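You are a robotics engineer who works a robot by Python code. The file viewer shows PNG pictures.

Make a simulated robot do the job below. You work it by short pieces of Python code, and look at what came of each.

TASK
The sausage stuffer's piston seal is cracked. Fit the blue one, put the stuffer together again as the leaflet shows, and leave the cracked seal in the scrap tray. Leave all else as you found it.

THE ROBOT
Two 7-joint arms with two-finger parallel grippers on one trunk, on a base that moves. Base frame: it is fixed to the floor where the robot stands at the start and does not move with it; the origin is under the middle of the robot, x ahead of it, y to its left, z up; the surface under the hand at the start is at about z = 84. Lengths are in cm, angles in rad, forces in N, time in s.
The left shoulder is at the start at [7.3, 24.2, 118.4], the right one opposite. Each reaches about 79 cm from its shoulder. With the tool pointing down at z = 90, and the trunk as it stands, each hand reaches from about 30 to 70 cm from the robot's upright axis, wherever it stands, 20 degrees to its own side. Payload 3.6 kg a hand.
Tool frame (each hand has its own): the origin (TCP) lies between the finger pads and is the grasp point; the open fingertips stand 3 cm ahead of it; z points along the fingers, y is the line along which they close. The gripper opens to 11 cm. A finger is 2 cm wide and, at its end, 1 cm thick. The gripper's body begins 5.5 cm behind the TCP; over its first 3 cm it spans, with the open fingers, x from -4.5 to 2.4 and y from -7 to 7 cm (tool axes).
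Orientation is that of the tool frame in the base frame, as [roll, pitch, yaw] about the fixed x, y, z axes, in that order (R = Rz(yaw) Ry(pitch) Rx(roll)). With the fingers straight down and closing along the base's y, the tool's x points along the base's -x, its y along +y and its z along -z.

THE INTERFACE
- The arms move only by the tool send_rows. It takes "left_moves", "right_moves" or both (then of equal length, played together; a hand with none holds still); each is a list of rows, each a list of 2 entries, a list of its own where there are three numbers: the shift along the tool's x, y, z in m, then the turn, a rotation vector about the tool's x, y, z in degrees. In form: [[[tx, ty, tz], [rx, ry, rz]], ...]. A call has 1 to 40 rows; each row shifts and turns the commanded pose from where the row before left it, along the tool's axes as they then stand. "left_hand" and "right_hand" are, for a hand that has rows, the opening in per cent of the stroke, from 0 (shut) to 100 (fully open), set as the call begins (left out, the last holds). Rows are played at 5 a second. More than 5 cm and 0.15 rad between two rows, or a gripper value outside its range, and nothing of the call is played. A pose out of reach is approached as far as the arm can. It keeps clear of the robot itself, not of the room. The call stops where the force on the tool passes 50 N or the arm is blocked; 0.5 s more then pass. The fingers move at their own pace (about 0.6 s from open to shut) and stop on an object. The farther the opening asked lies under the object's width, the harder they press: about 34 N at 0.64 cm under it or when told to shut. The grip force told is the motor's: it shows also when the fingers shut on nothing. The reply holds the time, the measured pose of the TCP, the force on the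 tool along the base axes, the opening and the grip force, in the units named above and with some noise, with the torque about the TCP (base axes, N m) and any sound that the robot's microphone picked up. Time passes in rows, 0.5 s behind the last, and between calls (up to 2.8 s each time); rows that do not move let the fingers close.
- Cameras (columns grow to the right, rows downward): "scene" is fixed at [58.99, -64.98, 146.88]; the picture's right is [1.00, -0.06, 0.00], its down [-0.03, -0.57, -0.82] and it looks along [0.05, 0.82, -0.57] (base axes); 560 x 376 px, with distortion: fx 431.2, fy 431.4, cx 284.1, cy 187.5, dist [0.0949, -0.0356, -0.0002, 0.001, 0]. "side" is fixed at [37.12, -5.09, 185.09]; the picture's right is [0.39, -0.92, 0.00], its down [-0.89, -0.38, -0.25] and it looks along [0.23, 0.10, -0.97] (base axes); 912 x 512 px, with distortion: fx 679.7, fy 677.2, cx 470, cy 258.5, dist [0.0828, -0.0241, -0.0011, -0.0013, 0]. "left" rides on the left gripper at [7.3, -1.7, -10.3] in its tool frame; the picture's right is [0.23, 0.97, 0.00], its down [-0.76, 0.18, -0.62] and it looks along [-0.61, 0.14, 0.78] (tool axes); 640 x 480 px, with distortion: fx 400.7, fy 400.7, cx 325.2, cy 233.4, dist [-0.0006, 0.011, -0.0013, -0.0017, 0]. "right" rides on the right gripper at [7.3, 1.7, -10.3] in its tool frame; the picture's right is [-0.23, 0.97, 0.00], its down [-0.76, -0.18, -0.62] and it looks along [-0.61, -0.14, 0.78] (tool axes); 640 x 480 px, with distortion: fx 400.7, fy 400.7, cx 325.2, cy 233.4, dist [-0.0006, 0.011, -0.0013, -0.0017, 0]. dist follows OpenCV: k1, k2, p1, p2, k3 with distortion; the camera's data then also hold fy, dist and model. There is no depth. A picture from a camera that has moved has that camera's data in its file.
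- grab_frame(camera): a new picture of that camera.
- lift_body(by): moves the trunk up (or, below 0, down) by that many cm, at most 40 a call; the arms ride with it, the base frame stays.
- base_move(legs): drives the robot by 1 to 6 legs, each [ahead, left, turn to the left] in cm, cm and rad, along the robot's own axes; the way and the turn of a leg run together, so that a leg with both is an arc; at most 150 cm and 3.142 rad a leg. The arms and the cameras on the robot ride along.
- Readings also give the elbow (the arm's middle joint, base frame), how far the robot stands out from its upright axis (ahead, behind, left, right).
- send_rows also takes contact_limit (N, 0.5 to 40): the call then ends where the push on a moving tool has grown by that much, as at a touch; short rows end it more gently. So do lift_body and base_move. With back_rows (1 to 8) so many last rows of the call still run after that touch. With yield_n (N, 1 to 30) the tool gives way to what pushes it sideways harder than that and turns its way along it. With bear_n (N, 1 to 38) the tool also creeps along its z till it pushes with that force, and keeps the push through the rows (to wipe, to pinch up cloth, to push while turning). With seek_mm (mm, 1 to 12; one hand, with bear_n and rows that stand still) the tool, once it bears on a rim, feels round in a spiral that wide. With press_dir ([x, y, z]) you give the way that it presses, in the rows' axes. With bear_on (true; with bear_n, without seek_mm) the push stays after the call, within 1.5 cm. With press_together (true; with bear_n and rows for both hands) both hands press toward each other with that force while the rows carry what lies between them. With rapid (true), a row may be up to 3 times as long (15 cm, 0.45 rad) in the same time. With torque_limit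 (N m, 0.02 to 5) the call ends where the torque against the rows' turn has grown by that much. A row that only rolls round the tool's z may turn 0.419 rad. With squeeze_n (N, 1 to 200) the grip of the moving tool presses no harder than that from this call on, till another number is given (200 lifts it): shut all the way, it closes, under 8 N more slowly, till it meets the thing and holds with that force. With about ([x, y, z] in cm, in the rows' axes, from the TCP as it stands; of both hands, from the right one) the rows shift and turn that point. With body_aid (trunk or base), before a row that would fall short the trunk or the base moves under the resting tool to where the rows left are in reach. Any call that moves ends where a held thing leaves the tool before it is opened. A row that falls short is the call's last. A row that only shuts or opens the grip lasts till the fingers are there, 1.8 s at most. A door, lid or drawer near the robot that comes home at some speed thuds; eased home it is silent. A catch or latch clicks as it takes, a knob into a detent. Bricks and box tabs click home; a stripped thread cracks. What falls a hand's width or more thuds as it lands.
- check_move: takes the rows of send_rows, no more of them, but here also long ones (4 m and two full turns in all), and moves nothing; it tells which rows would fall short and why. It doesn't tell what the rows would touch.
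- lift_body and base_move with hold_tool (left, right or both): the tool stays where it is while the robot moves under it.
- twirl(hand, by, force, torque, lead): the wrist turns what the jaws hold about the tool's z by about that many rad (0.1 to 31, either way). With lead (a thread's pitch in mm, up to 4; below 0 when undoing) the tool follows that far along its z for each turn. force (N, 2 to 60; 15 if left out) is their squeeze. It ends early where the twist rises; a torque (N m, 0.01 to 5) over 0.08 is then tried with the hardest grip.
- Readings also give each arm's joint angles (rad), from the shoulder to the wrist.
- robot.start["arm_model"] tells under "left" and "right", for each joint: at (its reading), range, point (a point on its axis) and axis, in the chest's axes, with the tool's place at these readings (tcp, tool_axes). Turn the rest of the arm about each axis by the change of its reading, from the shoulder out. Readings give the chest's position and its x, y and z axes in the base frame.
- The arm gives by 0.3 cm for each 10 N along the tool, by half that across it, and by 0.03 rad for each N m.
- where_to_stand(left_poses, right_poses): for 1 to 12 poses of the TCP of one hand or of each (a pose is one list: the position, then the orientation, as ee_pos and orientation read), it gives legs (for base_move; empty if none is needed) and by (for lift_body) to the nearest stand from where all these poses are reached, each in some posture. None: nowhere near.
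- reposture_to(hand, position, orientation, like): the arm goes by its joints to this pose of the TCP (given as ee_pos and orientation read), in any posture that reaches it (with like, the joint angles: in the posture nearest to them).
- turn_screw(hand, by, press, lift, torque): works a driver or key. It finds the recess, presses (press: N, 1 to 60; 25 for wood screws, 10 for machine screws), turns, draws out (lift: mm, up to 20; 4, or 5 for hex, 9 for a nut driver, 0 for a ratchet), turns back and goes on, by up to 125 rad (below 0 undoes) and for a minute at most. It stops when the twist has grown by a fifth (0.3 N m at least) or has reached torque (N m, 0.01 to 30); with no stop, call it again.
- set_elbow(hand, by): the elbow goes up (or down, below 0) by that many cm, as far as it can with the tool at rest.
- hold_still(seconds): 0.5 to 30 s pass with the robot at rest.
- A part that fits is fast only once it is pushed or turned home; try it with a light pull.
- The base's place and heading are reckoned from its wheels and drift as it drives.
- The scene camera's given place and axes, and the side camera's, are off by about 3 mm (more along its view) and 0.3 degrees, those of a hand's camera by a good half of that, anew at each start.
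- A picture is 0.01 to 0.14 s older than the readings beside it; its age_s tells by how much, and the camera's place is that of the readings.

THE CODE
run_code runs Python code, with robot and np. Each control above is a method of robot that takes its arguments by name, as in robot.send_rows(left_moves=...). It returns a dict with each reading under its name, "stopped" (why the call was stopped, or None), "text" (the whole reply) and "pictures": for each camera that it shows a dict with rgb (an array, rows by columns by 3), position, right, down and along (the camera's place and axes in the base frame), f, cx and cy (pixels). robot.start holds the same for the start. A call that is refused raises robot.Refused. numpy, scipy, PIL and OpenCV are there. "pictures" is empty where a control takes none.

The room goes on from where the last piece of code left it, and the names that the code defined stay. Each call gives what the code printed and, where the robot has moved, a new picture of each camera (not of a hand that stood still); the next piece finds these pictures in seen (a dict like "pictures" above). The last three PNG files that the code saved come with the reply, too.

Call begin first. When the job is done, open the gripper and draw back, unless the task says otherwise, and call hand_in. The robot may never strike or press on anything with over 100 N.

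Request:
begin()

```text
The code runs in /workdir/runs/start0.
t: 0.0
left_ee_pos: [41.1, 40.48, 109.26]
left_orientation: [3.141, -0.001, -3.139]
left_contact_force: [0.4, 0.3, 0.1]
left_wrist_torque: [0.02, 0.03, 0.0]
left_gripper_width: 11.02
left_finger_force: 0.0
left_joint angles: [-0.11, 2.147, 0.206, 1.937, 2.524, -1.548, 0.888]
left_elbow: [14.67, 50.12, 134.61]
right_ee_pos: [41.06, -2.48, 109.64]
right_orientation: [3.14, -0.001, -3.141]
right_contact_force: [0.7, 0.7, -0.3]
right_wrist_torque: [-0.01, 0.01, 0.01]
right_gripper_width: 11.02
right_finger_force: 0.0
right_joint angles: [2.124, 0.307, -1.696, 1.824, -1.751, 1.784, -2.224]
right_elbow: [35.54, -30.83, 129.83]
trunk travel left (down, up): [-30.0, 46.3]
robot x, y, heading: [0.46, -0.26, -0.004]
stands out: [47.1, 27.0, 57.7, 36.4]
chest position: [5.46, 0.17, 118.65]
chest axes: [[0.989, 0.0, -0.1479], [0.0, 1.0, -0.0002], [0.1479, 0.0002, 0.989]]
at 0 s; pictures: scene, right, left, side
```

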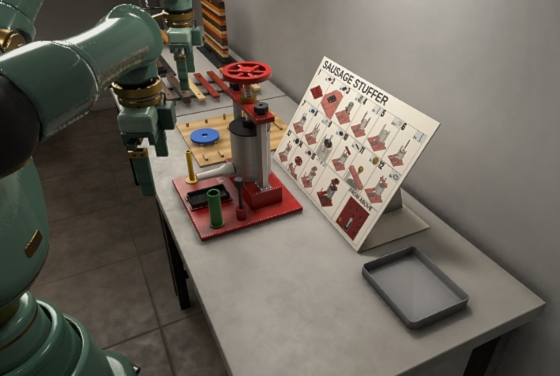

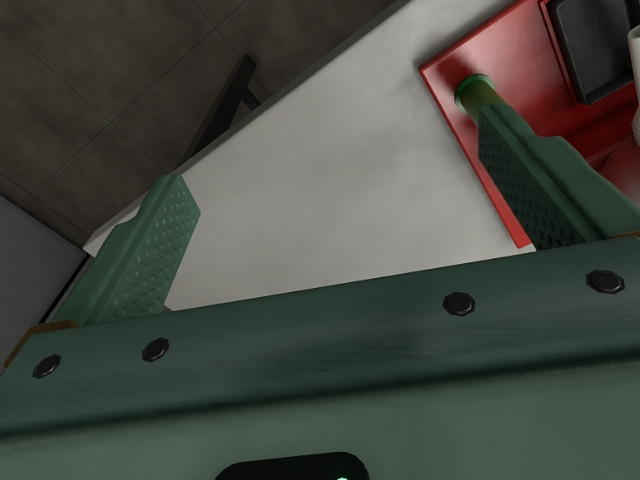

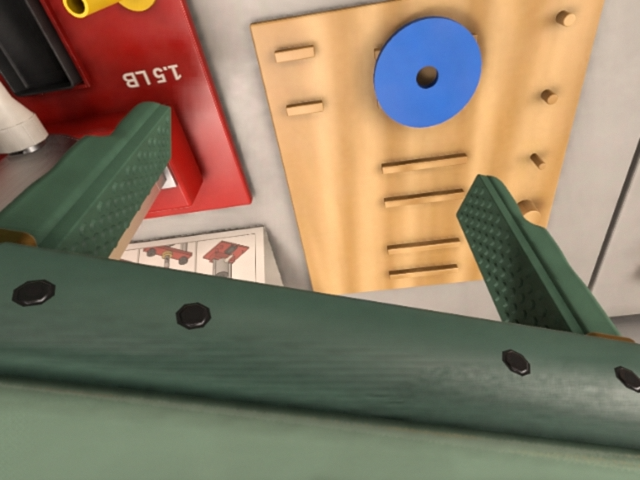

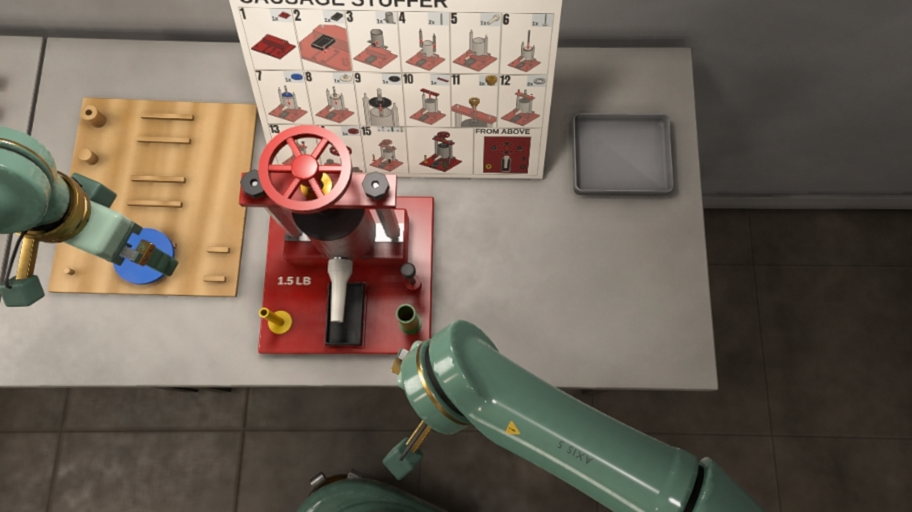

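```python
from PIL import Image
import cv2
print(robot.start.keys())
P=robot.start['pictures']
for k,v in P.items():
    print(k,{a:(b if a!='rgb' else b.shape) for a,b in v.items()})
def crop(img,box,s,name):
    im=Image.fromarray(img).crop(box); im=im.resize((int(im.width*s),int(im.height*s)),Image.LANCZOS); im.save(name)
crop(P['side']['rgb'],(220,0,580,190),4,'a.png')
crop(P['scene']['rgb'],(160,40,450,260),4,'b.png')
crop(P['side']['rgb'],(30,80,450,370),3,'c.png')
print(robot.start['arm_model'])
```

```text
dict_keys(['stopped', 'text', 't', 'left_ee_pos', 'left_orientation', 'left_contact_force', 'left_wrist_torque', 'left_gripper_width', 'left_finger_force', 'left_joint angles', 'left_elbow', 'right_ee_pos', 'right_orientation', 'right_contact_force', 'right_wrist_torque', 'right_gripper_width', 'right_finger_force', 'right_joint angles', 'right_elbow', 'trunk travel left (down, up)', 'robot x, y, heading', 'stands out', 'chest position', 'chest axes', 'pictures', 'arm_model'])
scene {'position': array([ 58.99, -64.98, 146.88]), 'right': array([ 0.9985, -0.0553,  0.    ]), 'down': array([-0.0316, -0.5701, -0.821 ]), 'along': array([ 0.0454,  0.8197, -0.571 ]), 'f': 431.2, 'cx': 284.1, 'cy': 187.5, 'fy': 431.4, 'dist': array([ 0.0949, -0.0356, -0.0002,  0.001 ,  0.    ]), 'model': 'radial', 'age_s': 0.103, 'rgb': (376, 560, 3)}
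right {'position': array([ 33.77,  -0.9 , 119.99]), 'right': array([ 2.272e-01,  9.738e-01, -2.000e-04]), 'down': array([ 0.7622, -0.1777,  0.6224]), 'along': array([ 0.6061, -0.1416, -0.7827]), 'f': 400.7, 'cx': 325.2, 'cy': 233.4, 'fy': 400.7, 'dist': array([-0.0006,  0.011 , -0.0013, -0.0017,  0.    ]), 'model': 'radial', 'age_s': 0.119, 'rgb': (480, 640, 3)}
left {'position': array([ 33.86,  38.9 , 119.43]), 'right': array([-0.2286,  0.9735,  0.    ]), 'down': array([0.7617, 0.1788, 0.6227]), 'along': array([ 0.6062,  0.1424, -0.7824]), 'f': 400.7, 'cx': 325.2, 'cy': 233.4, 'fy': 400.7, 'dist': array([-0.0006,  0.011 , -0.0013, -0.0017,  0.    ]), 'model': 'radial', 'age_s': 0.11, 'rgb': (480, 640, 3)}
side {'position': array([ 37.12,  -5.09, 185.09]), 'right': array([ 0.392, -0.92 ,  0.   ]), 'down': array([-0.8905, -0.3794, -0.2511]), 'along': array([ 0.231 ,  0.0984, -0.968 ]), 'f': 679.7, 'cx': 470.0, 'cy': 258.5, 'fy': 677.2, 'dist': array([ 0.0828, -0.0241, -0.0011, -0.0013,  0.    ]), 'model': 'radial', 'age_s': 0.105, 'rgb': (512, 912, 3)}
{'left': {'at': [-0.10996, 2.14658, 0.20577, 1.93662, 2.52427, -1.54811, 0.88837], 'range': [[-1.15192, 2.96706], [-0.40143, 2.56563], [-2.56563, 2.56563], [0.03491, 2.51327], [-2.86234, 2.86234], [-2.86234, 2.86234], [-3.00197, 3.00197]], 'point': [[1.94, 17.35, 0.02], [1.94, 24.15, 0.02], [2.49, 32.0, 5.09], [6.68, 50.0, 17.1], [16.22, 48.44, 17.4], [33.94, 40.53, 14.77], [34.76, 40.53, 9.33]], 'axis': [[0.0, -1.0, -0.0002], [0.994, 0.0, -0.1092], [-0.0595, -0.8387, -0.5413], [0.1134, 0.5331, -0.8384], [-0.9049, 0.4039, 0.1345], [-0.7383, -0.547, 0.3945], [-0.1486, -0.0006, 0.9889]], 'slides': [False, False, False, False, False, False, False], 'tcp': [36.76, 40.54, -4.02], 'tool_axes': [[-0.9889, -0.0009, -0.1486], [-0.001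, 1.0, 0.0005], [0.1486, 0.0006, -0.9889]]}, 'right': {'at': [2.12441, 0.30805, -1.69681, 1.82352, -1.75039, 1.7846, -2.22337], 'range': [[-1.15192, 2.96706], [-0.40143, 2.56563], [-2.56563, 2.56563], [0.03491, 2.51327], [-2.86234, 2.86234], [-2.86234, 2.86234], [-3.00197, 3.00197]], 'point': [[1.94, -17.39, 0.02], [1.94, -24.19, 0.02], [9.52, -27.03, 4.71], [28.16, -30.89, 15.81], [31.69, -21.93, 16.57], [33.82, -2.52, 15.09], [34.63, -2.51, 9.65]], 'axis': [[0.0, -1.0, -0.0002], [0.5262, 0.0002, -0.8504], [0.8104, -0.3032, 0.5014], [-0.4896, 0.1197, 0.8637], [0.1091, 0.9912, -0.0755], [-0.6068, 0.526, -0.5959], [0.1474, 0.0004, -0.9891]], 'slides': [False, False, False, False, False, False, False], 'tcp': [36.62, -2.51, -3.7], 'tool_axes': [[-0.9891, 0.0, -0.1474], [-0.0001, 1.0, 0.0004], [0.1474, 0.0004, -0.9891]]}}
at 0 s; pictures: a.png, b.png, c.png
```

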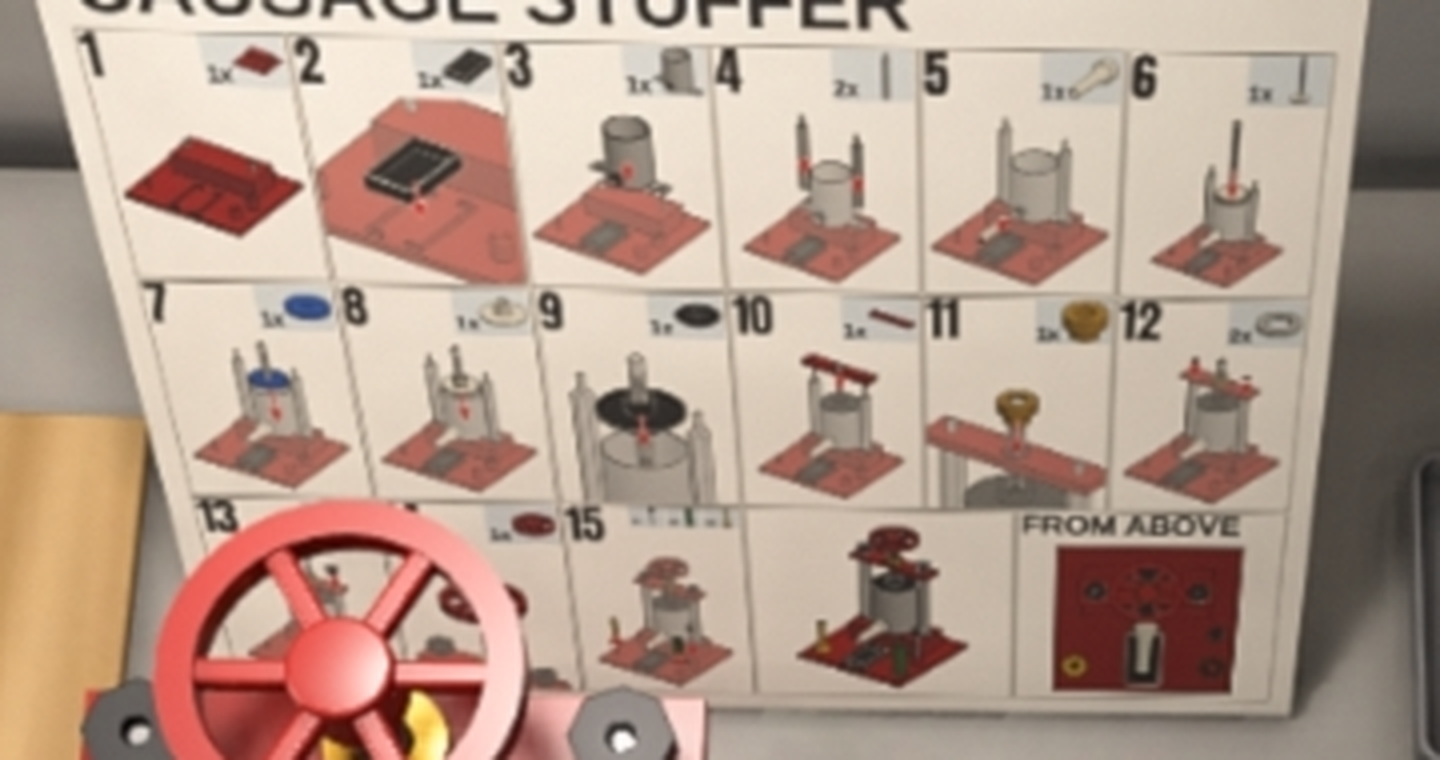

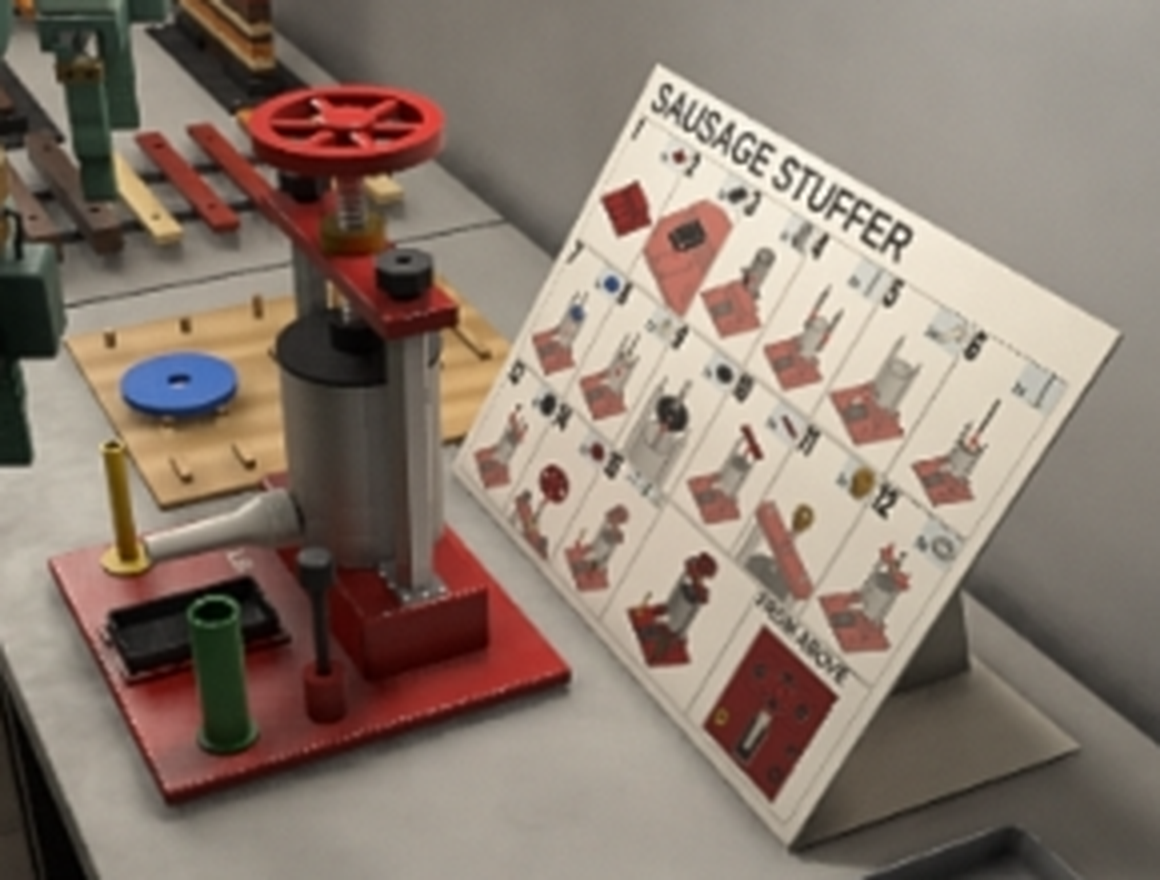

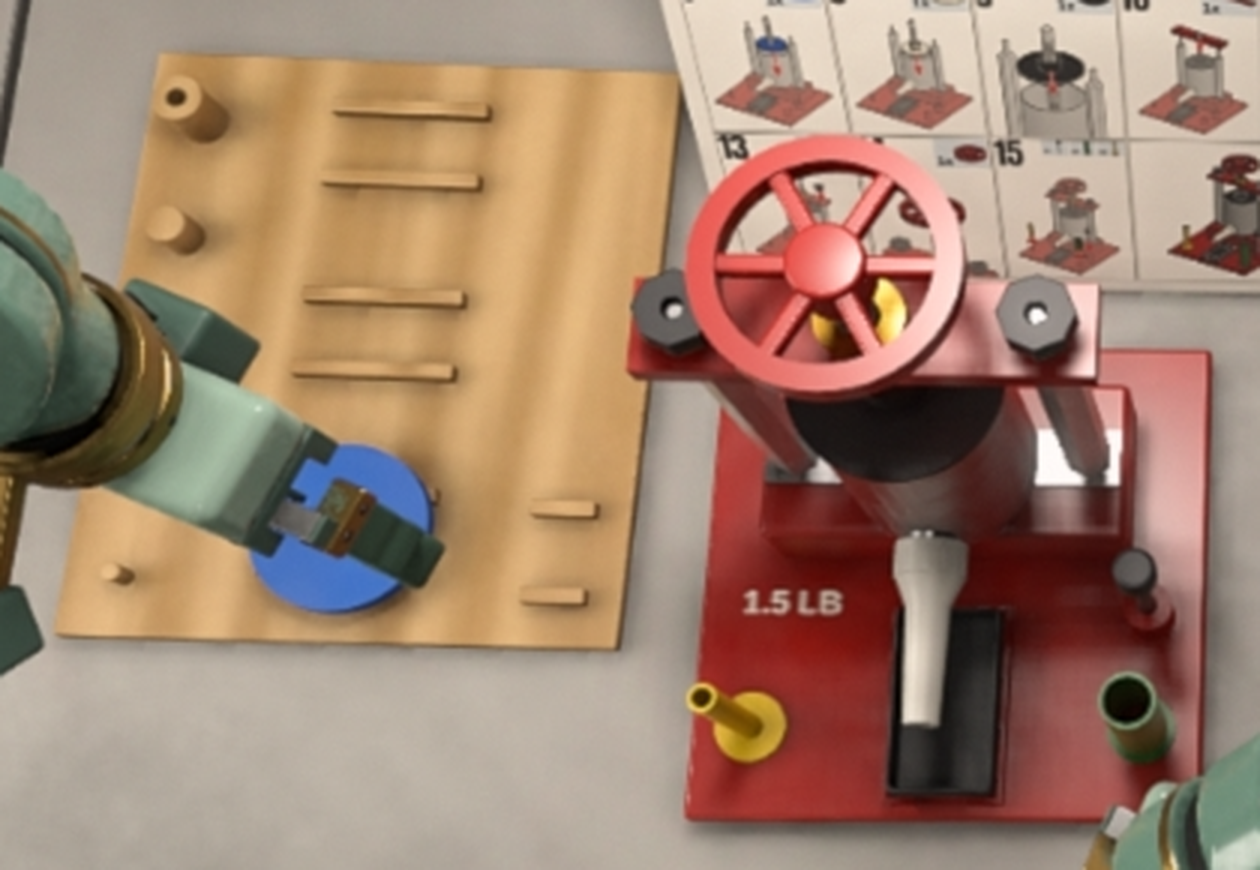

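```python
from scipy.spatial.transform import Rotation as Rot
import json
np.set_printoptions(precision=3,suppress=True)
def K(c): return np.array([[c['f'],0,c['cx']],[0,c.get('fy',c['f']),c['cy']],[0,0,1.]])
def Rc(c): return np.array([c['right'],c['down'],c['along']],float)
def ray(c,uv):
    p=cv2.undistortPoints(np.array([[uv]],float),K(c),np.array(c['dist'],float))[0,0]
    d=Rc(c).T@np.array([p[0],p[1],1.]); return np.array(c['position'],float),d/np.linalg.norm(d)
def onz(c,uv,z):
    o,d=ray(c,uv); return o+d*(z-o[2])/d[2]
def proj(c,X):
    X=np.atleast_2d(np.array(X,float)); Xc=(X-c['position'])@Rc(c).T
    return cv2.projectPoints(Xc,np.zeros(3),np.zeros(3),K(c),np.array(c['dist'],float))[0][:,0]
def tri(*obs):
    A=np.zeros((3,3));b=np.zeros(3);rs=[]
    for c,uv in obs:
        o,d=ray(c,uv); M=np.eye(3)-np.outer(d,d); A+=M;b+=M@o;rs.append((o,M))
    X=np.linalg.solve(A,b); return X,[round(float(np.linalg.norm(M@(X-o))),2) for o,M in rs]
S0=P['side'];C0=P['scene']
def sb(x,y): return (160+x/4-.5,40+y/4-.5)
def sc(x,y): return (30+x/3-.5,80+y/3-.5)
for n,a,b in [('wheel',(345,112),(824,260)),('knobR',(405,259),(1036,315)),('yellowtop',(112,444),(702,697)),('greentop',(214,607),(1128,697)),('tamper',(316,556),(1134,568)),('blue',(178,378),(342,525)),('baseFR',(168,795),(1203,823)),('baseBR',(570,675),(1210,352)),('baseFL',(50,558),(686,818)),('boardFR',(161,505),(619,648)),('boardFL',(66,342),(56,634))]:
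    print(n,tri((C0,sb(*a)),(S0,sc(*b))))
print(robot.start['text'])
```

```text
wheel (array([ 55.99 ,  22.349, 116.265]), [0.03, 0.03])
knobR (array([ 58.722,  16.054, 110.946]), [0.06, 0.06])
yellowtop (array([40.973, 26.453, 94.903]), [0.11, 0.11])
greentop (array([48.348,  9.105, 94.917]), [0.08, 0.08])
tamper (array([53.614, 11.03 , 96.613]), [0.02, 0.02])
blue (array([42.087, 48.692, 87.648]), [0.2, 0.2])
baseFR (array([45.372,  4.642, 86.022]), [0.05, 0.05])
baseBR (array([67.591, 14.142, 85.765]), [0.06, 0.06])
baseFL (array([35.861, 27.462, 86.204]), [0.07, 0.07])
boardFR (array([41.99 , 34.573, 85.529]), [0.12, 0.12])
boardFL (array([32.154, 59.539, 85.325]), [0.19, 0.19])
t: 0.0
left_ee_pos: [41.1, 40.48, 109.26]
left_orientation: [3.141, -0.001, -3.139]
left_contact_force: [0.4, 0.3, 0.1]
left_wrist_torque: [0.02, 0.03, 0.0]
left_gripper_width: 11.02
left_finger_force: 0.0
left_joint angles: [-0.11, 2.147, 0.206, 1.937, 2.524, -1.548, 0.888]
left_elbow: [14.67, 50.12, 134.61]
right_ee_pos: [41.06, -2.48, 109.64]
right_orientation: [3.14, -0.001, -3.141]
right_contact_force: [0.7, 0.7, -0.3]
right_wrist_torque: [-0.01, 0.01, 0.01]
right_gripper_width: 11.02
right_finger_force: 0.0
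right_joint angles: [2.124, 0.307, -1.696, 1.824, -1.751, 1.784, -2.224]
right_elbow: [35.54, -30.83, 129.83]
trunk travel left (down, up): [-30.0, 46.3]
robot x, y, heading: [0.46, -0.26, -0.004]
stands out: [47.1, 27.0, 57.7, 36.4]
chest position: [5.46, 0.17, 118.65]
chest axes: [[0.989, 0.0, -0.1479], [0.0, 1.0, -0.0002], [0.1479, 0.0002, 0.989]]
at 0 s; pictures: none, as the robot has not moved
```

```python
ST={'last':robot.start}
def upd(r):
    ST['last']=r; return r
def pose(h,r=None):
    r=r or ST['last']; return np.array(r[h+'_ee_pos'],float),Rot.from_euler('xyz',r[h+'_orientation'])
def mkrows(p0,R0,p1,R1,step=3.0,astep=0.10,n=None):
    p1=np.array(p1,float)
    rv=(R0.inv()*R1).as_rotvec()
    if n is None: n=int(max(1,np.ceil(np.linalg.norm(p1-p0)/step),np.ceil(np.linalg.norm(rv)/astep)))
    rows=[];R=R0
    for i in range(n):
        d=R.inv().apply((p1-p0)/n)/100
        rows.append([d.tolist(),np.degrees(rv/n).tolist()]); R=R*Rot.from_rotvec(rv/n)
    return rows
Z=[[0,0,0],[0,0,0]]
def brief(h,r=None):
    r=r or ST['last']
    s=f"{h} p={r[h+'_ee_pos']} o={r[h+'_orientation']} F={r[h+'_contact_force']} T={r[h+'_wrist_torque']} w={r[h+'_gripper_width']} g={r[h+'_finger_force']} stop={r['stopped']}"
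    for k in r:
        if 'sound' in k or 'heard' in k: s+=f" {k}={r[k]}"
    print(s)
def down(yaw_deg,tilt=0):
    # yaw 0: tool x along -base x ; tilt>0 leans the fingers forward (away from the camera side)
    return Rot.from_euler('z',yaw_deg,degrees=True)*Rot.from_euler('y',-tilt,degrees=True)*Rot.from_matrix(np.diag([-1.,1,-1]))
def chk(h,way):
    p,R=pose(h);rows=[]
    for q,Q in way:
        rows+=mkrows(p,R,q,Q,n=1);p,R=np.array(q,float),Q
    r=robot.check_move(**{h+'_moves':rows}); print(r['text']); return r
TH=22.9
U=np.array([np.cos(np.radians(TH)),np.sin(np.radians(TH)),0]);V=np.array([-U[1],U[0],0]);W=np.array([0,0,1.])
print('tray',onz(S0,(622,153),85))
print('leaflet',tri((C0,sb(657,66)),(S0,(228,-10))), tri((C0,sb(792,848)),(S0,(543,179))))
print(down(0).as_euler('xyz'),down(0,20).apply([0,0,1]))
chk('left',[((41,45,125),down(0)),((45,50,125),down(23))])
chk('right',[((45,-2,118),down(23)),((56,0,118),down(23,20))])
```

```text
tray [ 86.25  -10.209  85.   ]
leaflet (array([ 74.653,  42.839, 111.438]), [0.3, 0.3]) (array([77.486, -0.365, 85.198]), [0.19, 0.19])
[3.142 0.    3.142] [ 0.342  0.    -0.94 ]
left hand would fall short: row 1, 2 (row 1: joint 5 at its end (1 is at the shoulder); short by 3.5 cm and 0.0 rad; another posture of the arm reaches the last pose; with body_aid the robot looks for a place from which the rows are in reach)
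every row is in reach
at 0 s; pictures: scene, side
```

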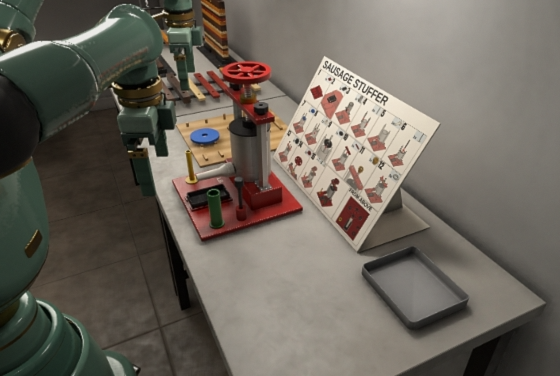

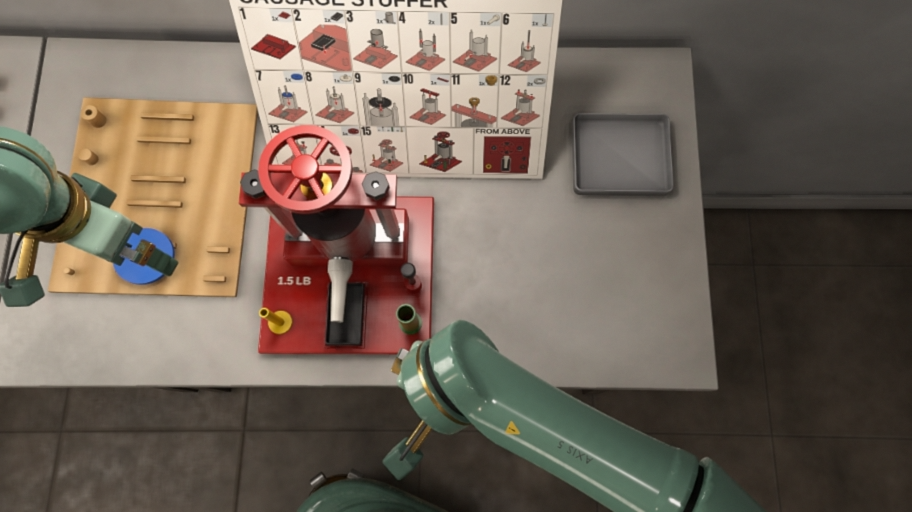

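```python
r=upd(robot.lift_body(by=16)); print(r['text'])
```

```text
t: 2.5
left_ee_pos: [41.18, 40.63, 125.08]
left_orientation: [-3.14, -0.005, -3.142]
left_contact_force: [0.2, 0.3, 0.3]
left_wrist_torque: [-0.05, 0.0, 0.02]
left_gripper_width: 11.02
left_finger_force: 0.0
left_joint angles: [-0.347, 2.327, 0.182, 1.785, 2.63, -1.398, 0.702]
left_elbow: [14.5, 46.36, 153.49]
right_ee_pos: [41.12, -2.28, 125.44]
right_orientation: [3.14, -0.004, -3.14]
right_contact_force: [-0.4, 0.2, 0.5]
right_wrist_torque: [0.01, -0.04, 0.01]
right_gripper_width: 11.02
right_finger_force: 0.0
right_joint angles: [2.059, 0.267, -1.799, 1.676, -1.676, 1.726, -2.344]
right_elbow: [31.88, -29.42, 147.05]
trunk travel left (down, up): [-46.0, 30.3]
robot x, y, heading: [0.46, -0.26, -0.004]
stands out: [47.2, 27.0, 54.0, 35.9]
chest position: [1.66, 0.07, 134.54]
chest axes: [[0.999, 0.0, -0.044], [0.0, 1.0, -0.0002], [0.044, 0.0002, 0.999]]
at 2 s; pictures: scene, right, left, side
```

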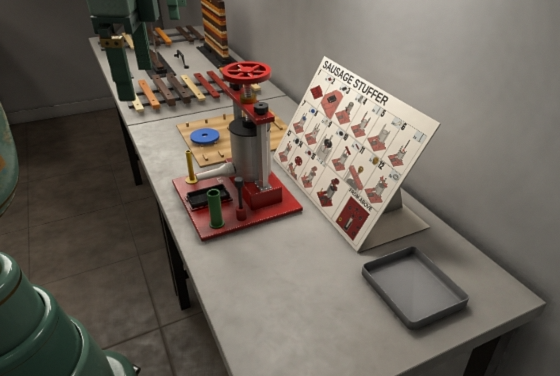

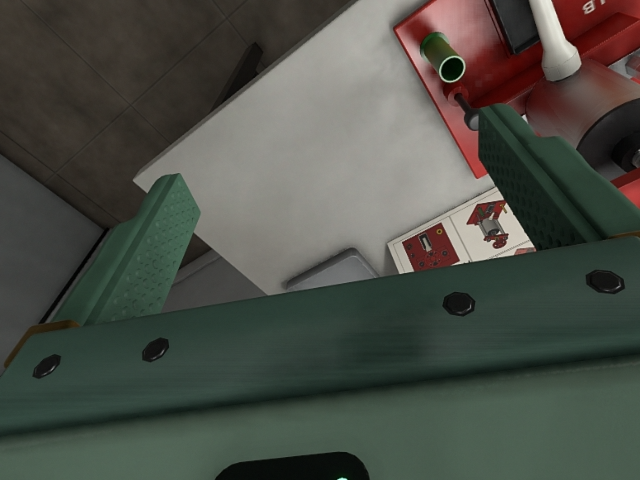

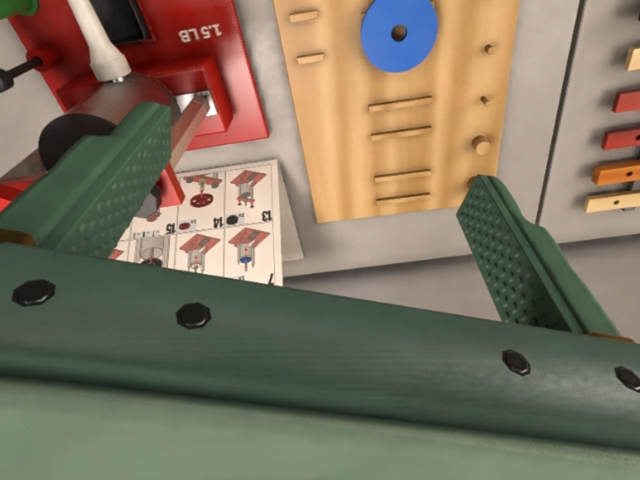

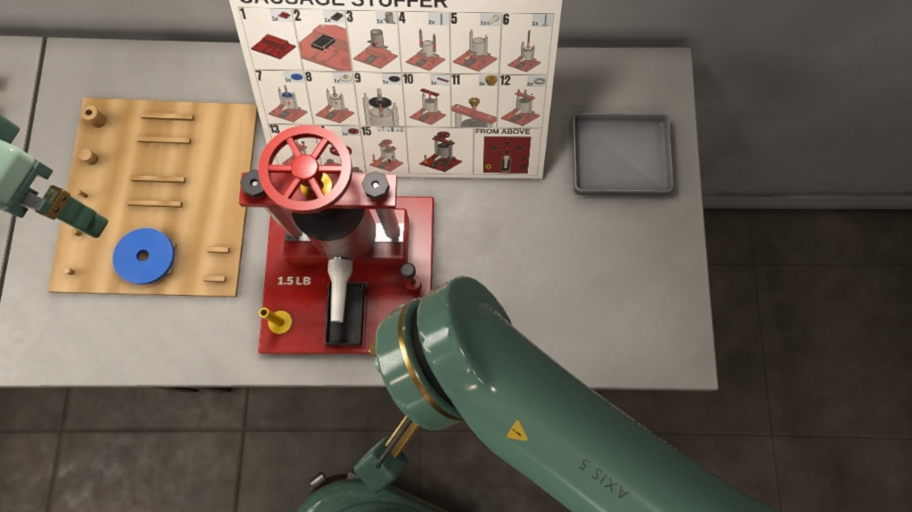

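```python
import time
AM=robot.start['arm_model']
def fk(h,q,r=None,allpts=False):
    r=r or ST['last'];m=AM[h]
    R=np.eye(3);t=np.zeros(3);pts=[]
    for i in range(7):
        a=np.array(m['axis'][i]);a=a/np.linalg.norm(a);p=np.array(m['point'][i])
        pts.append(R@p+t)
        Ri=Rot.from_rotvec(a*(q[i]-m['at'][i])).as_matrix()
        t=R@(p-Ri@p)+t;R=R@Ri
    C=np.array(r['chest axes']).T;c=np.array(r['chest position'])
    p=C@(R@np.array(m['tcp'])+t)+c;Rt=C@R@np.array(m['tool_axes']).T
    if allpts: return [C@x+c for x in pts]+[p]
    return p,Rot.from_matrix(Rt)
for h in('left','right'):
    p,R=fk(h,r[h+'_joint angles']);print(p,R.as_euler('xyz'),r[h+'_ee_pos'])
from scipy.optimize import least_squares
def ik(h,p,R,q0,r=None,w=0.02):
    rg=np.array(AM[h]['range']);q0=np.clip(np.array(q0,float),rg[:,0]+.02,rg[:,1]-.02)
    def f(q):
        a,B=fk(h,q,r);return np.r_[(a-p),20*(B.inv()*R).as_rotvec(),w*(q-q0)]
    s=least_squares(f,q0,bounds=(rg[:,0]+.01,rg[:,1]-.01));return s.x,np.linalg.norm(s.fun[:6])
rng=np.random.default_rng(0)
for i in range(14):
    rg=np.array(AM['left']['range']);q,e=ik('left',np.array([45,30,128]),down(23),rng.uniform(rg[:,0],rg[:,1]))
    if e<.1: print(q,fk('left',q,allpts=True)[3])
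def uv(p): p=np.array(p,float);return np.array([p@U,p@V,p[2]])
def xy(u,v,z): return u*U+v*V+z*W
print('edge',uv(onz(S0,(400,387),84.5)),uv(onz(S0,(700,389),84.5)))
for n,px in dict(sock=(97,120),peg=(90,158),peg5=(70,272),r1=(167,117),r2=(163,140),r3=(158,179),r4=(155,204),s1=(218,250),s2=(215,279),tray0=(574,193),tray1=(672,115)).items(): print(n,uv(onz(S0,px,86)))
for px in [(125,370),(100,345),(75,315),(50,290),(20,265),(12,190)]:
    o,d=ray(seen['scene'],px);s=-((o[:2]-[.46,-.26])@d[:2])/(d[:2]@d[:2]);print(px,o+s*d)
```

```text
[ 41.223  40.59  125.195] [-3.141 -0.003 -3.14 ] [41.18, 40.63, 125.08]
[ 41.042  -2.405 125.389] [-3.14  -0.005 -3.139] [41.12, -2.28, 125.44]
[ 2.568 -0.365  2.556  1.719 -2.095 -1.329  0.101] [ 22.778  14.574 157.311]
[ 2.549 -0.391  2.519  1.719 -2.047 -1.356  0.082] [ 23.032  13.885 156.788]
[-0.65   2.368  0.724  1.718 -1.493  1.635 -2.607] [ 20.404  44.639 151.293]
[ 1.958  0.949 -1.638  1.718 -2.105  2.18  -2.721] [ 23.006  47.898 141.195]
[-0.495  2.556  0.416  1.718  2.773 -1.398  1.264] [ 19.559  40.498 155.98 ]
[ 2.44   0.811 -2.331  1.718 -1.57   1.699 -2.605] [ 20.683  45.402 150.027]
[ 2.568 -0.365  2.556  1.718  0.299  1.33   2.496] [ 22.782  14.581 157.31 ]
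edge [38.921 -8.955 84.5  ] [ 38.885 -52.291  84.5  ]
sock [79.921 38.69  86.   ]
peg [73.596 38.924 86.   ]
peg5 [55.653 39.308 86.   ]
r1 [80.629 28.251 86.   ]
r2 [76.747 28.46  86.   ]
r3 [70.311 28.523 86.   ]
r4 [66.279 28.522 86.   ]
s1 [59.1   18.566 86.   ]
s2 [54.644 18.577 86.   ]
tray0 [ 68.427 -35.053  86.   ]
tray1 [ 81.46  -50.852  86.   ]
(125, 370) [18.574  9.561 34.596]
(100, 345) [15.076  8.478 47.681]
(75, 315) [12.564  7.494 60.962]
(50, 290) [10.183  6.389 71.121]
(20, 265) [ 7.531  4.944 80.565]
(12, 190) [11.091  6.831 98.265]
at 2 s; pictures: none, as the robot has not moved
```

```python
def go(h,p=None,R=None,step=3.0,astep=0.10,n=None,hand=None,still=0,quiet=False,**kw):
    p0,R0=pose(h)
    if p is None:p=p0
    if R is None:R=R0
    rows=mkrows(p0,R0,p,R,step,astep,n)+[Z]*still
    while rows:
        a={h+'_moves':rows[:40]};rows=rows[40:]
        if hand is not None:a[h+'_hand']=hand
        r=upd(robot.send_rows(**a,**kw))
        if r['stopped']:break
    if not quiet: brief(h)
    return r
p,R=pose('right');go('right',p+[-8,0,6])
r=upd(robot.base_move(legs=[[0,0,0.404],[15.6,-2.6,0]],contact_limit=10));print(r['text'])
```

```text
right p=[32.87, -2.42, 131.4] o=[-3.141, 0.0, -3.141] F=[0.2, 0.3, 0.6] T=[-0.02, -0.03, 0.03] w=11.02 g=0.0 stop=None
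t: 10.9
left_ee_pos: [35.98, 57.91, 125.24]
left_orientation: [-3.141, -0.004, -2.716]
left_contact_force: [0.2, 0.7, 0.6]
left_wrist_torque: [-0.01, -0.01, -0.02]
left_gripper_width: 11.02
left_finger_force: 0.1
left_joint angles: [-0.346, 2.327, 0.182, 1.785, 2.63, -1.4, 0.702]
left_elbow: [8.99, 52.13, 153.39]
right_ee_pos: [46.29, 15.46, 131.43]
right_orientation: [-3.141, -0.006, -2.717]
right_contact_force: [0.3, 1.1, -0.9]
right_wrist_torque: [0.03, 0.01, 0.04]
right_gripper_width: 11.02
right_finger_force: 0.0
right_joint angles: [2.194, 0.318, -1.66, 1.89, -1.581, 1.81, -2.183]
right_elbow: [54.76, -12.25, 151.22]
trunk travel left (down, up): [-45.9, 30.4]
robot x, y, heading: [15.1, 3.57, 0.426]
stands out: [47.2, 32.5, 53.9, 36.6]
chest position: [16.67, 4.59, 134.51]
chest axes: [[0.91, 0.4123, -0.0441], [-0.4127, 0.9108, 0.0002], [0.0403, 0.018, 0.999]]
at 11 s; pictures: scene, right, left, side
```

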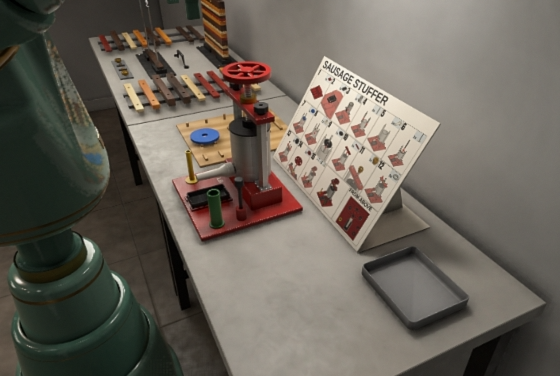

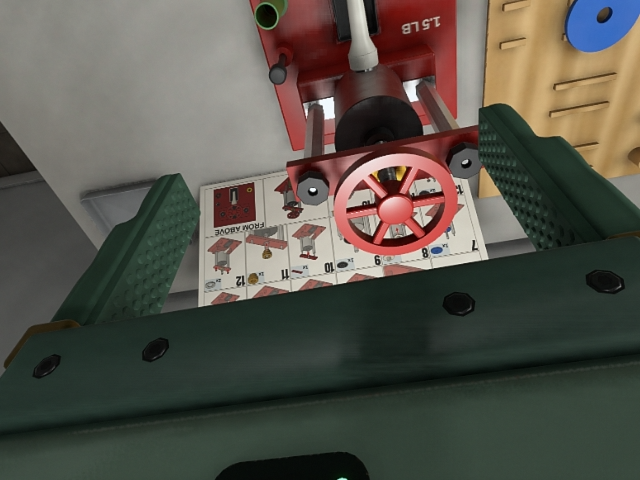

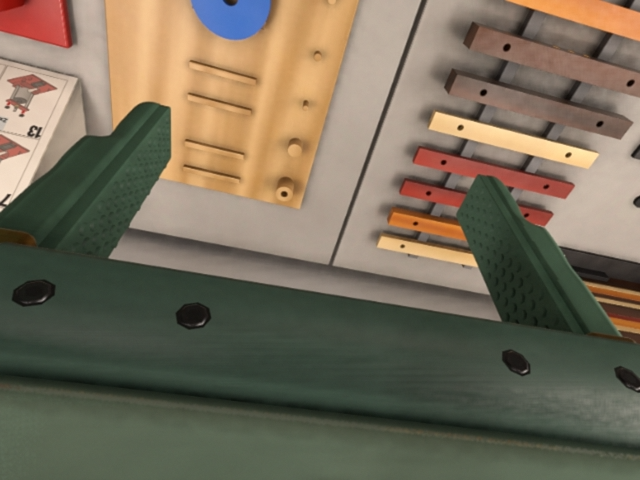

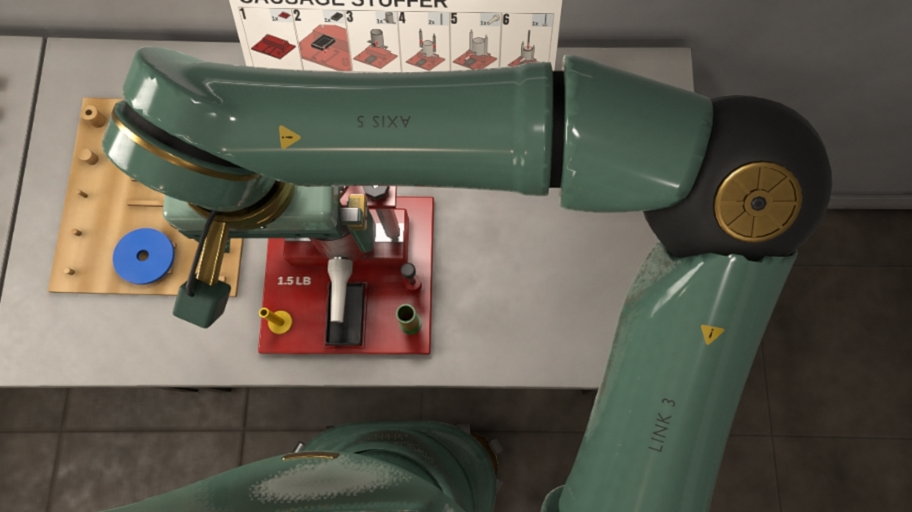

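```python
def D(yaw=0,tilt=0): return down(TH+yaw,tilt)
VIEWS={}
def snap(cam,name,save=True,rot=True,s=2,box=None):
    r=robot.grab_frame(camera=cam);c=r['pictures'][cam];c=dict(c);c['tool']=pose(cam,r) if cam in('left','right') and cam+'_ee_pos' in r else (pose(cam) if cam in('left','right') else None)
    VIEWS[name]=c
    if save:
        im=Image.fromarray(c['rgb'])
        if box: im=im.crop(box)
        im=im.resize((int(im.width*s),int(im.height*s)),Image.LANCZOS)
        if rot: im=im.rotate(180)
        im.save(name+'.png')
    return c
snap('right','r0',save=False);snap('left','l0',save=False)
chk('right',[(xy(71,-1,126),D(5,5)),(xy(71,-1,121),D(5,5)),(xy(71,-1,126),D(5,5)),(xy(66,-22,126),D(15,25)),(xy(68,-22,108),D(20,25))])
go('right',xy(71,-1,126),D(5,5));go('right',xy(72,-1,123),D(10,5))
snap('right','leaf1',box=(100,0,600,300),s=3)
go('right',xy(66,-22,126),D(15,25));go('right',xy(68,-22,108),D(25,25))
snap('right','leaf2',box=(100,0,600,300),s=3)
```

```text
every row is in reach
right p=[65.72, 26.61, 126.03] o=[-3.139, 0.085, -2.652] F=[0.2, -0.6, -0.6] T=[-0.05, -0.01, 0.03] w=11.02 g=0.1 stop=None
right p=[66.76, 27.2, 123.11] o=[3.139, 0.088, -2.57] F=[-0.8, -0.6, 0.3] T=[0.01, 0.02, 0.01] w=11.02 g=0.0 stop=None
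right p=[69.14, 5.56, 125.82] o=[3.14, 0.442, -2.477] F=[0.3, -0.2, -0.1] T=[-0.04, -0.04, 0.03] w=11.02 g=0.1 stop=None
right p=[71.28, 5.74, 107.97] o=[-3.14, 0.426, -2.309] F=[-0.1, 0.7, -0.3] T=[-0.01, 0.02, 0.0] w=11.02 g=0.1 stop=None
at 18 s; pictures: scene, right, side, leaf1.png, leaf2.png
```

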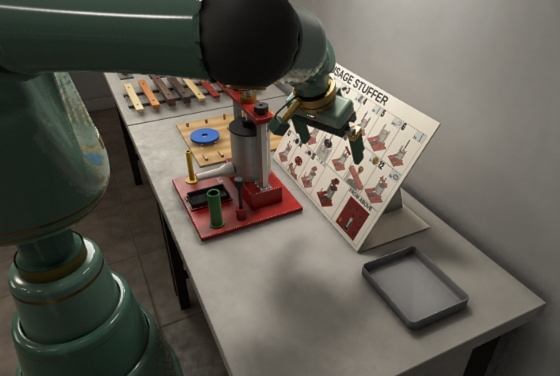

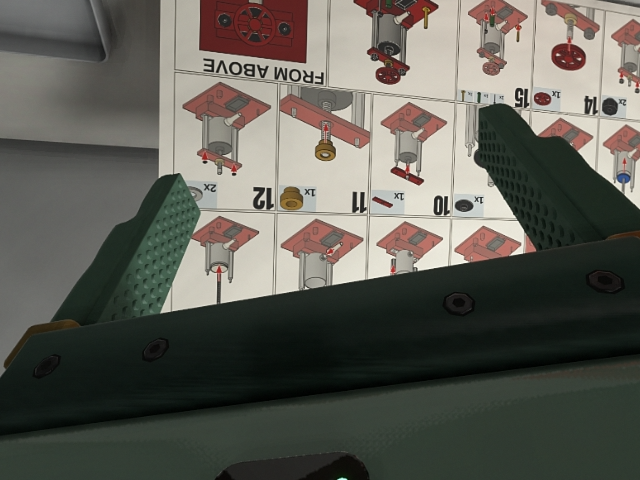

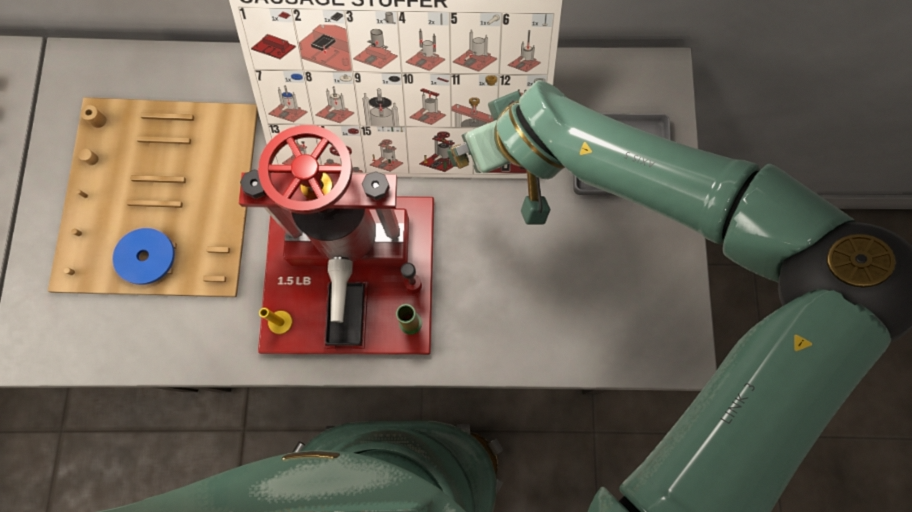

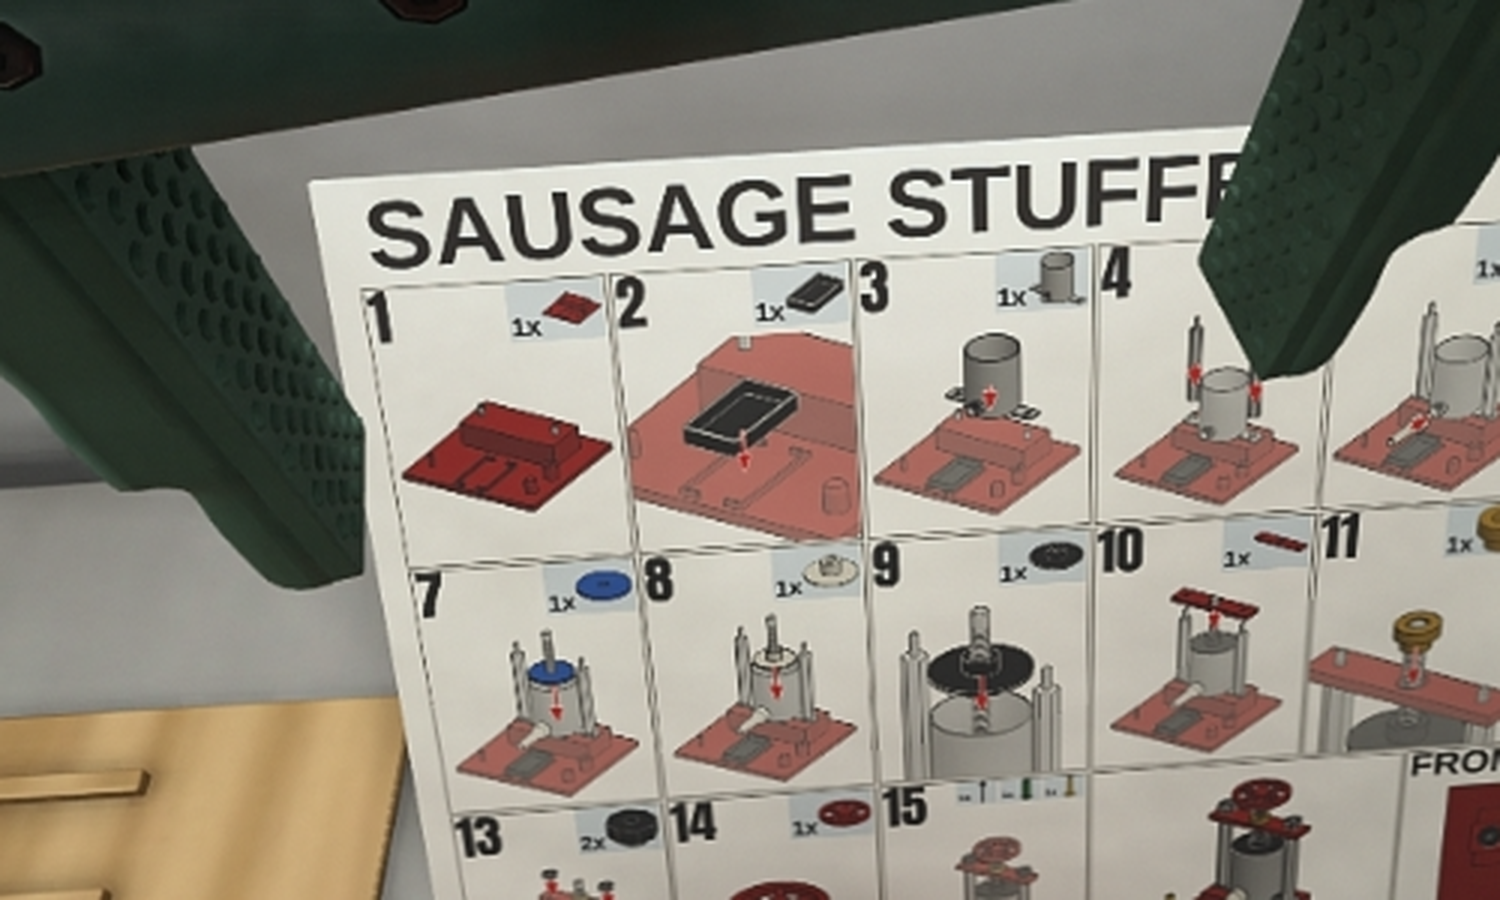

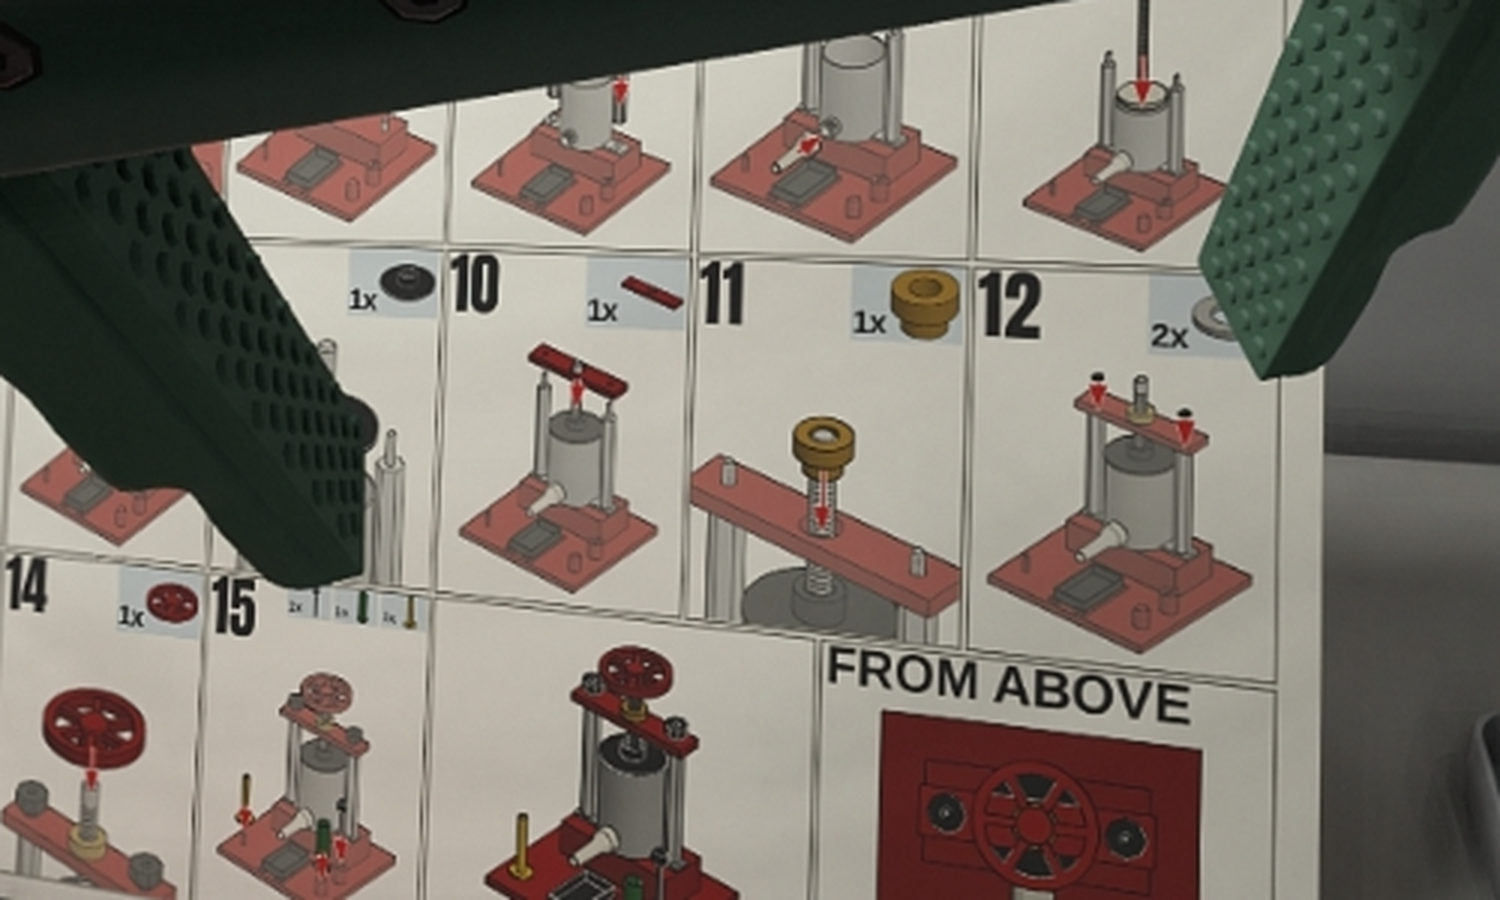

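```python
def tool_for_cam(h,cpos,R):
    off=np.array([7.3,1.7 if h=='right' else -1.7,-10.3]);return np.array(cpos)-R.apply(off)
R=D(90,55)
p=tool_for_cam('right',xy(57,-32,113),R);print(uv(p))
c=chk('right',[(xy(62,-24,116),D(25,25)),(xy(60,-22,116),D(60,40)),(p,R)])
```

```text
[ 58.7   -19.376 113.072]
right hand would fall short: row 2, 3 (row 2: joint 3, 7 at its end (1 is at the shoulder); short by 0.9 cm and 0.244 rad; another posture of the arm reaches the last pose; with body_aid the robot looks for a place from which the rows are in reach)
at 18 s; pictures: scene, side
```

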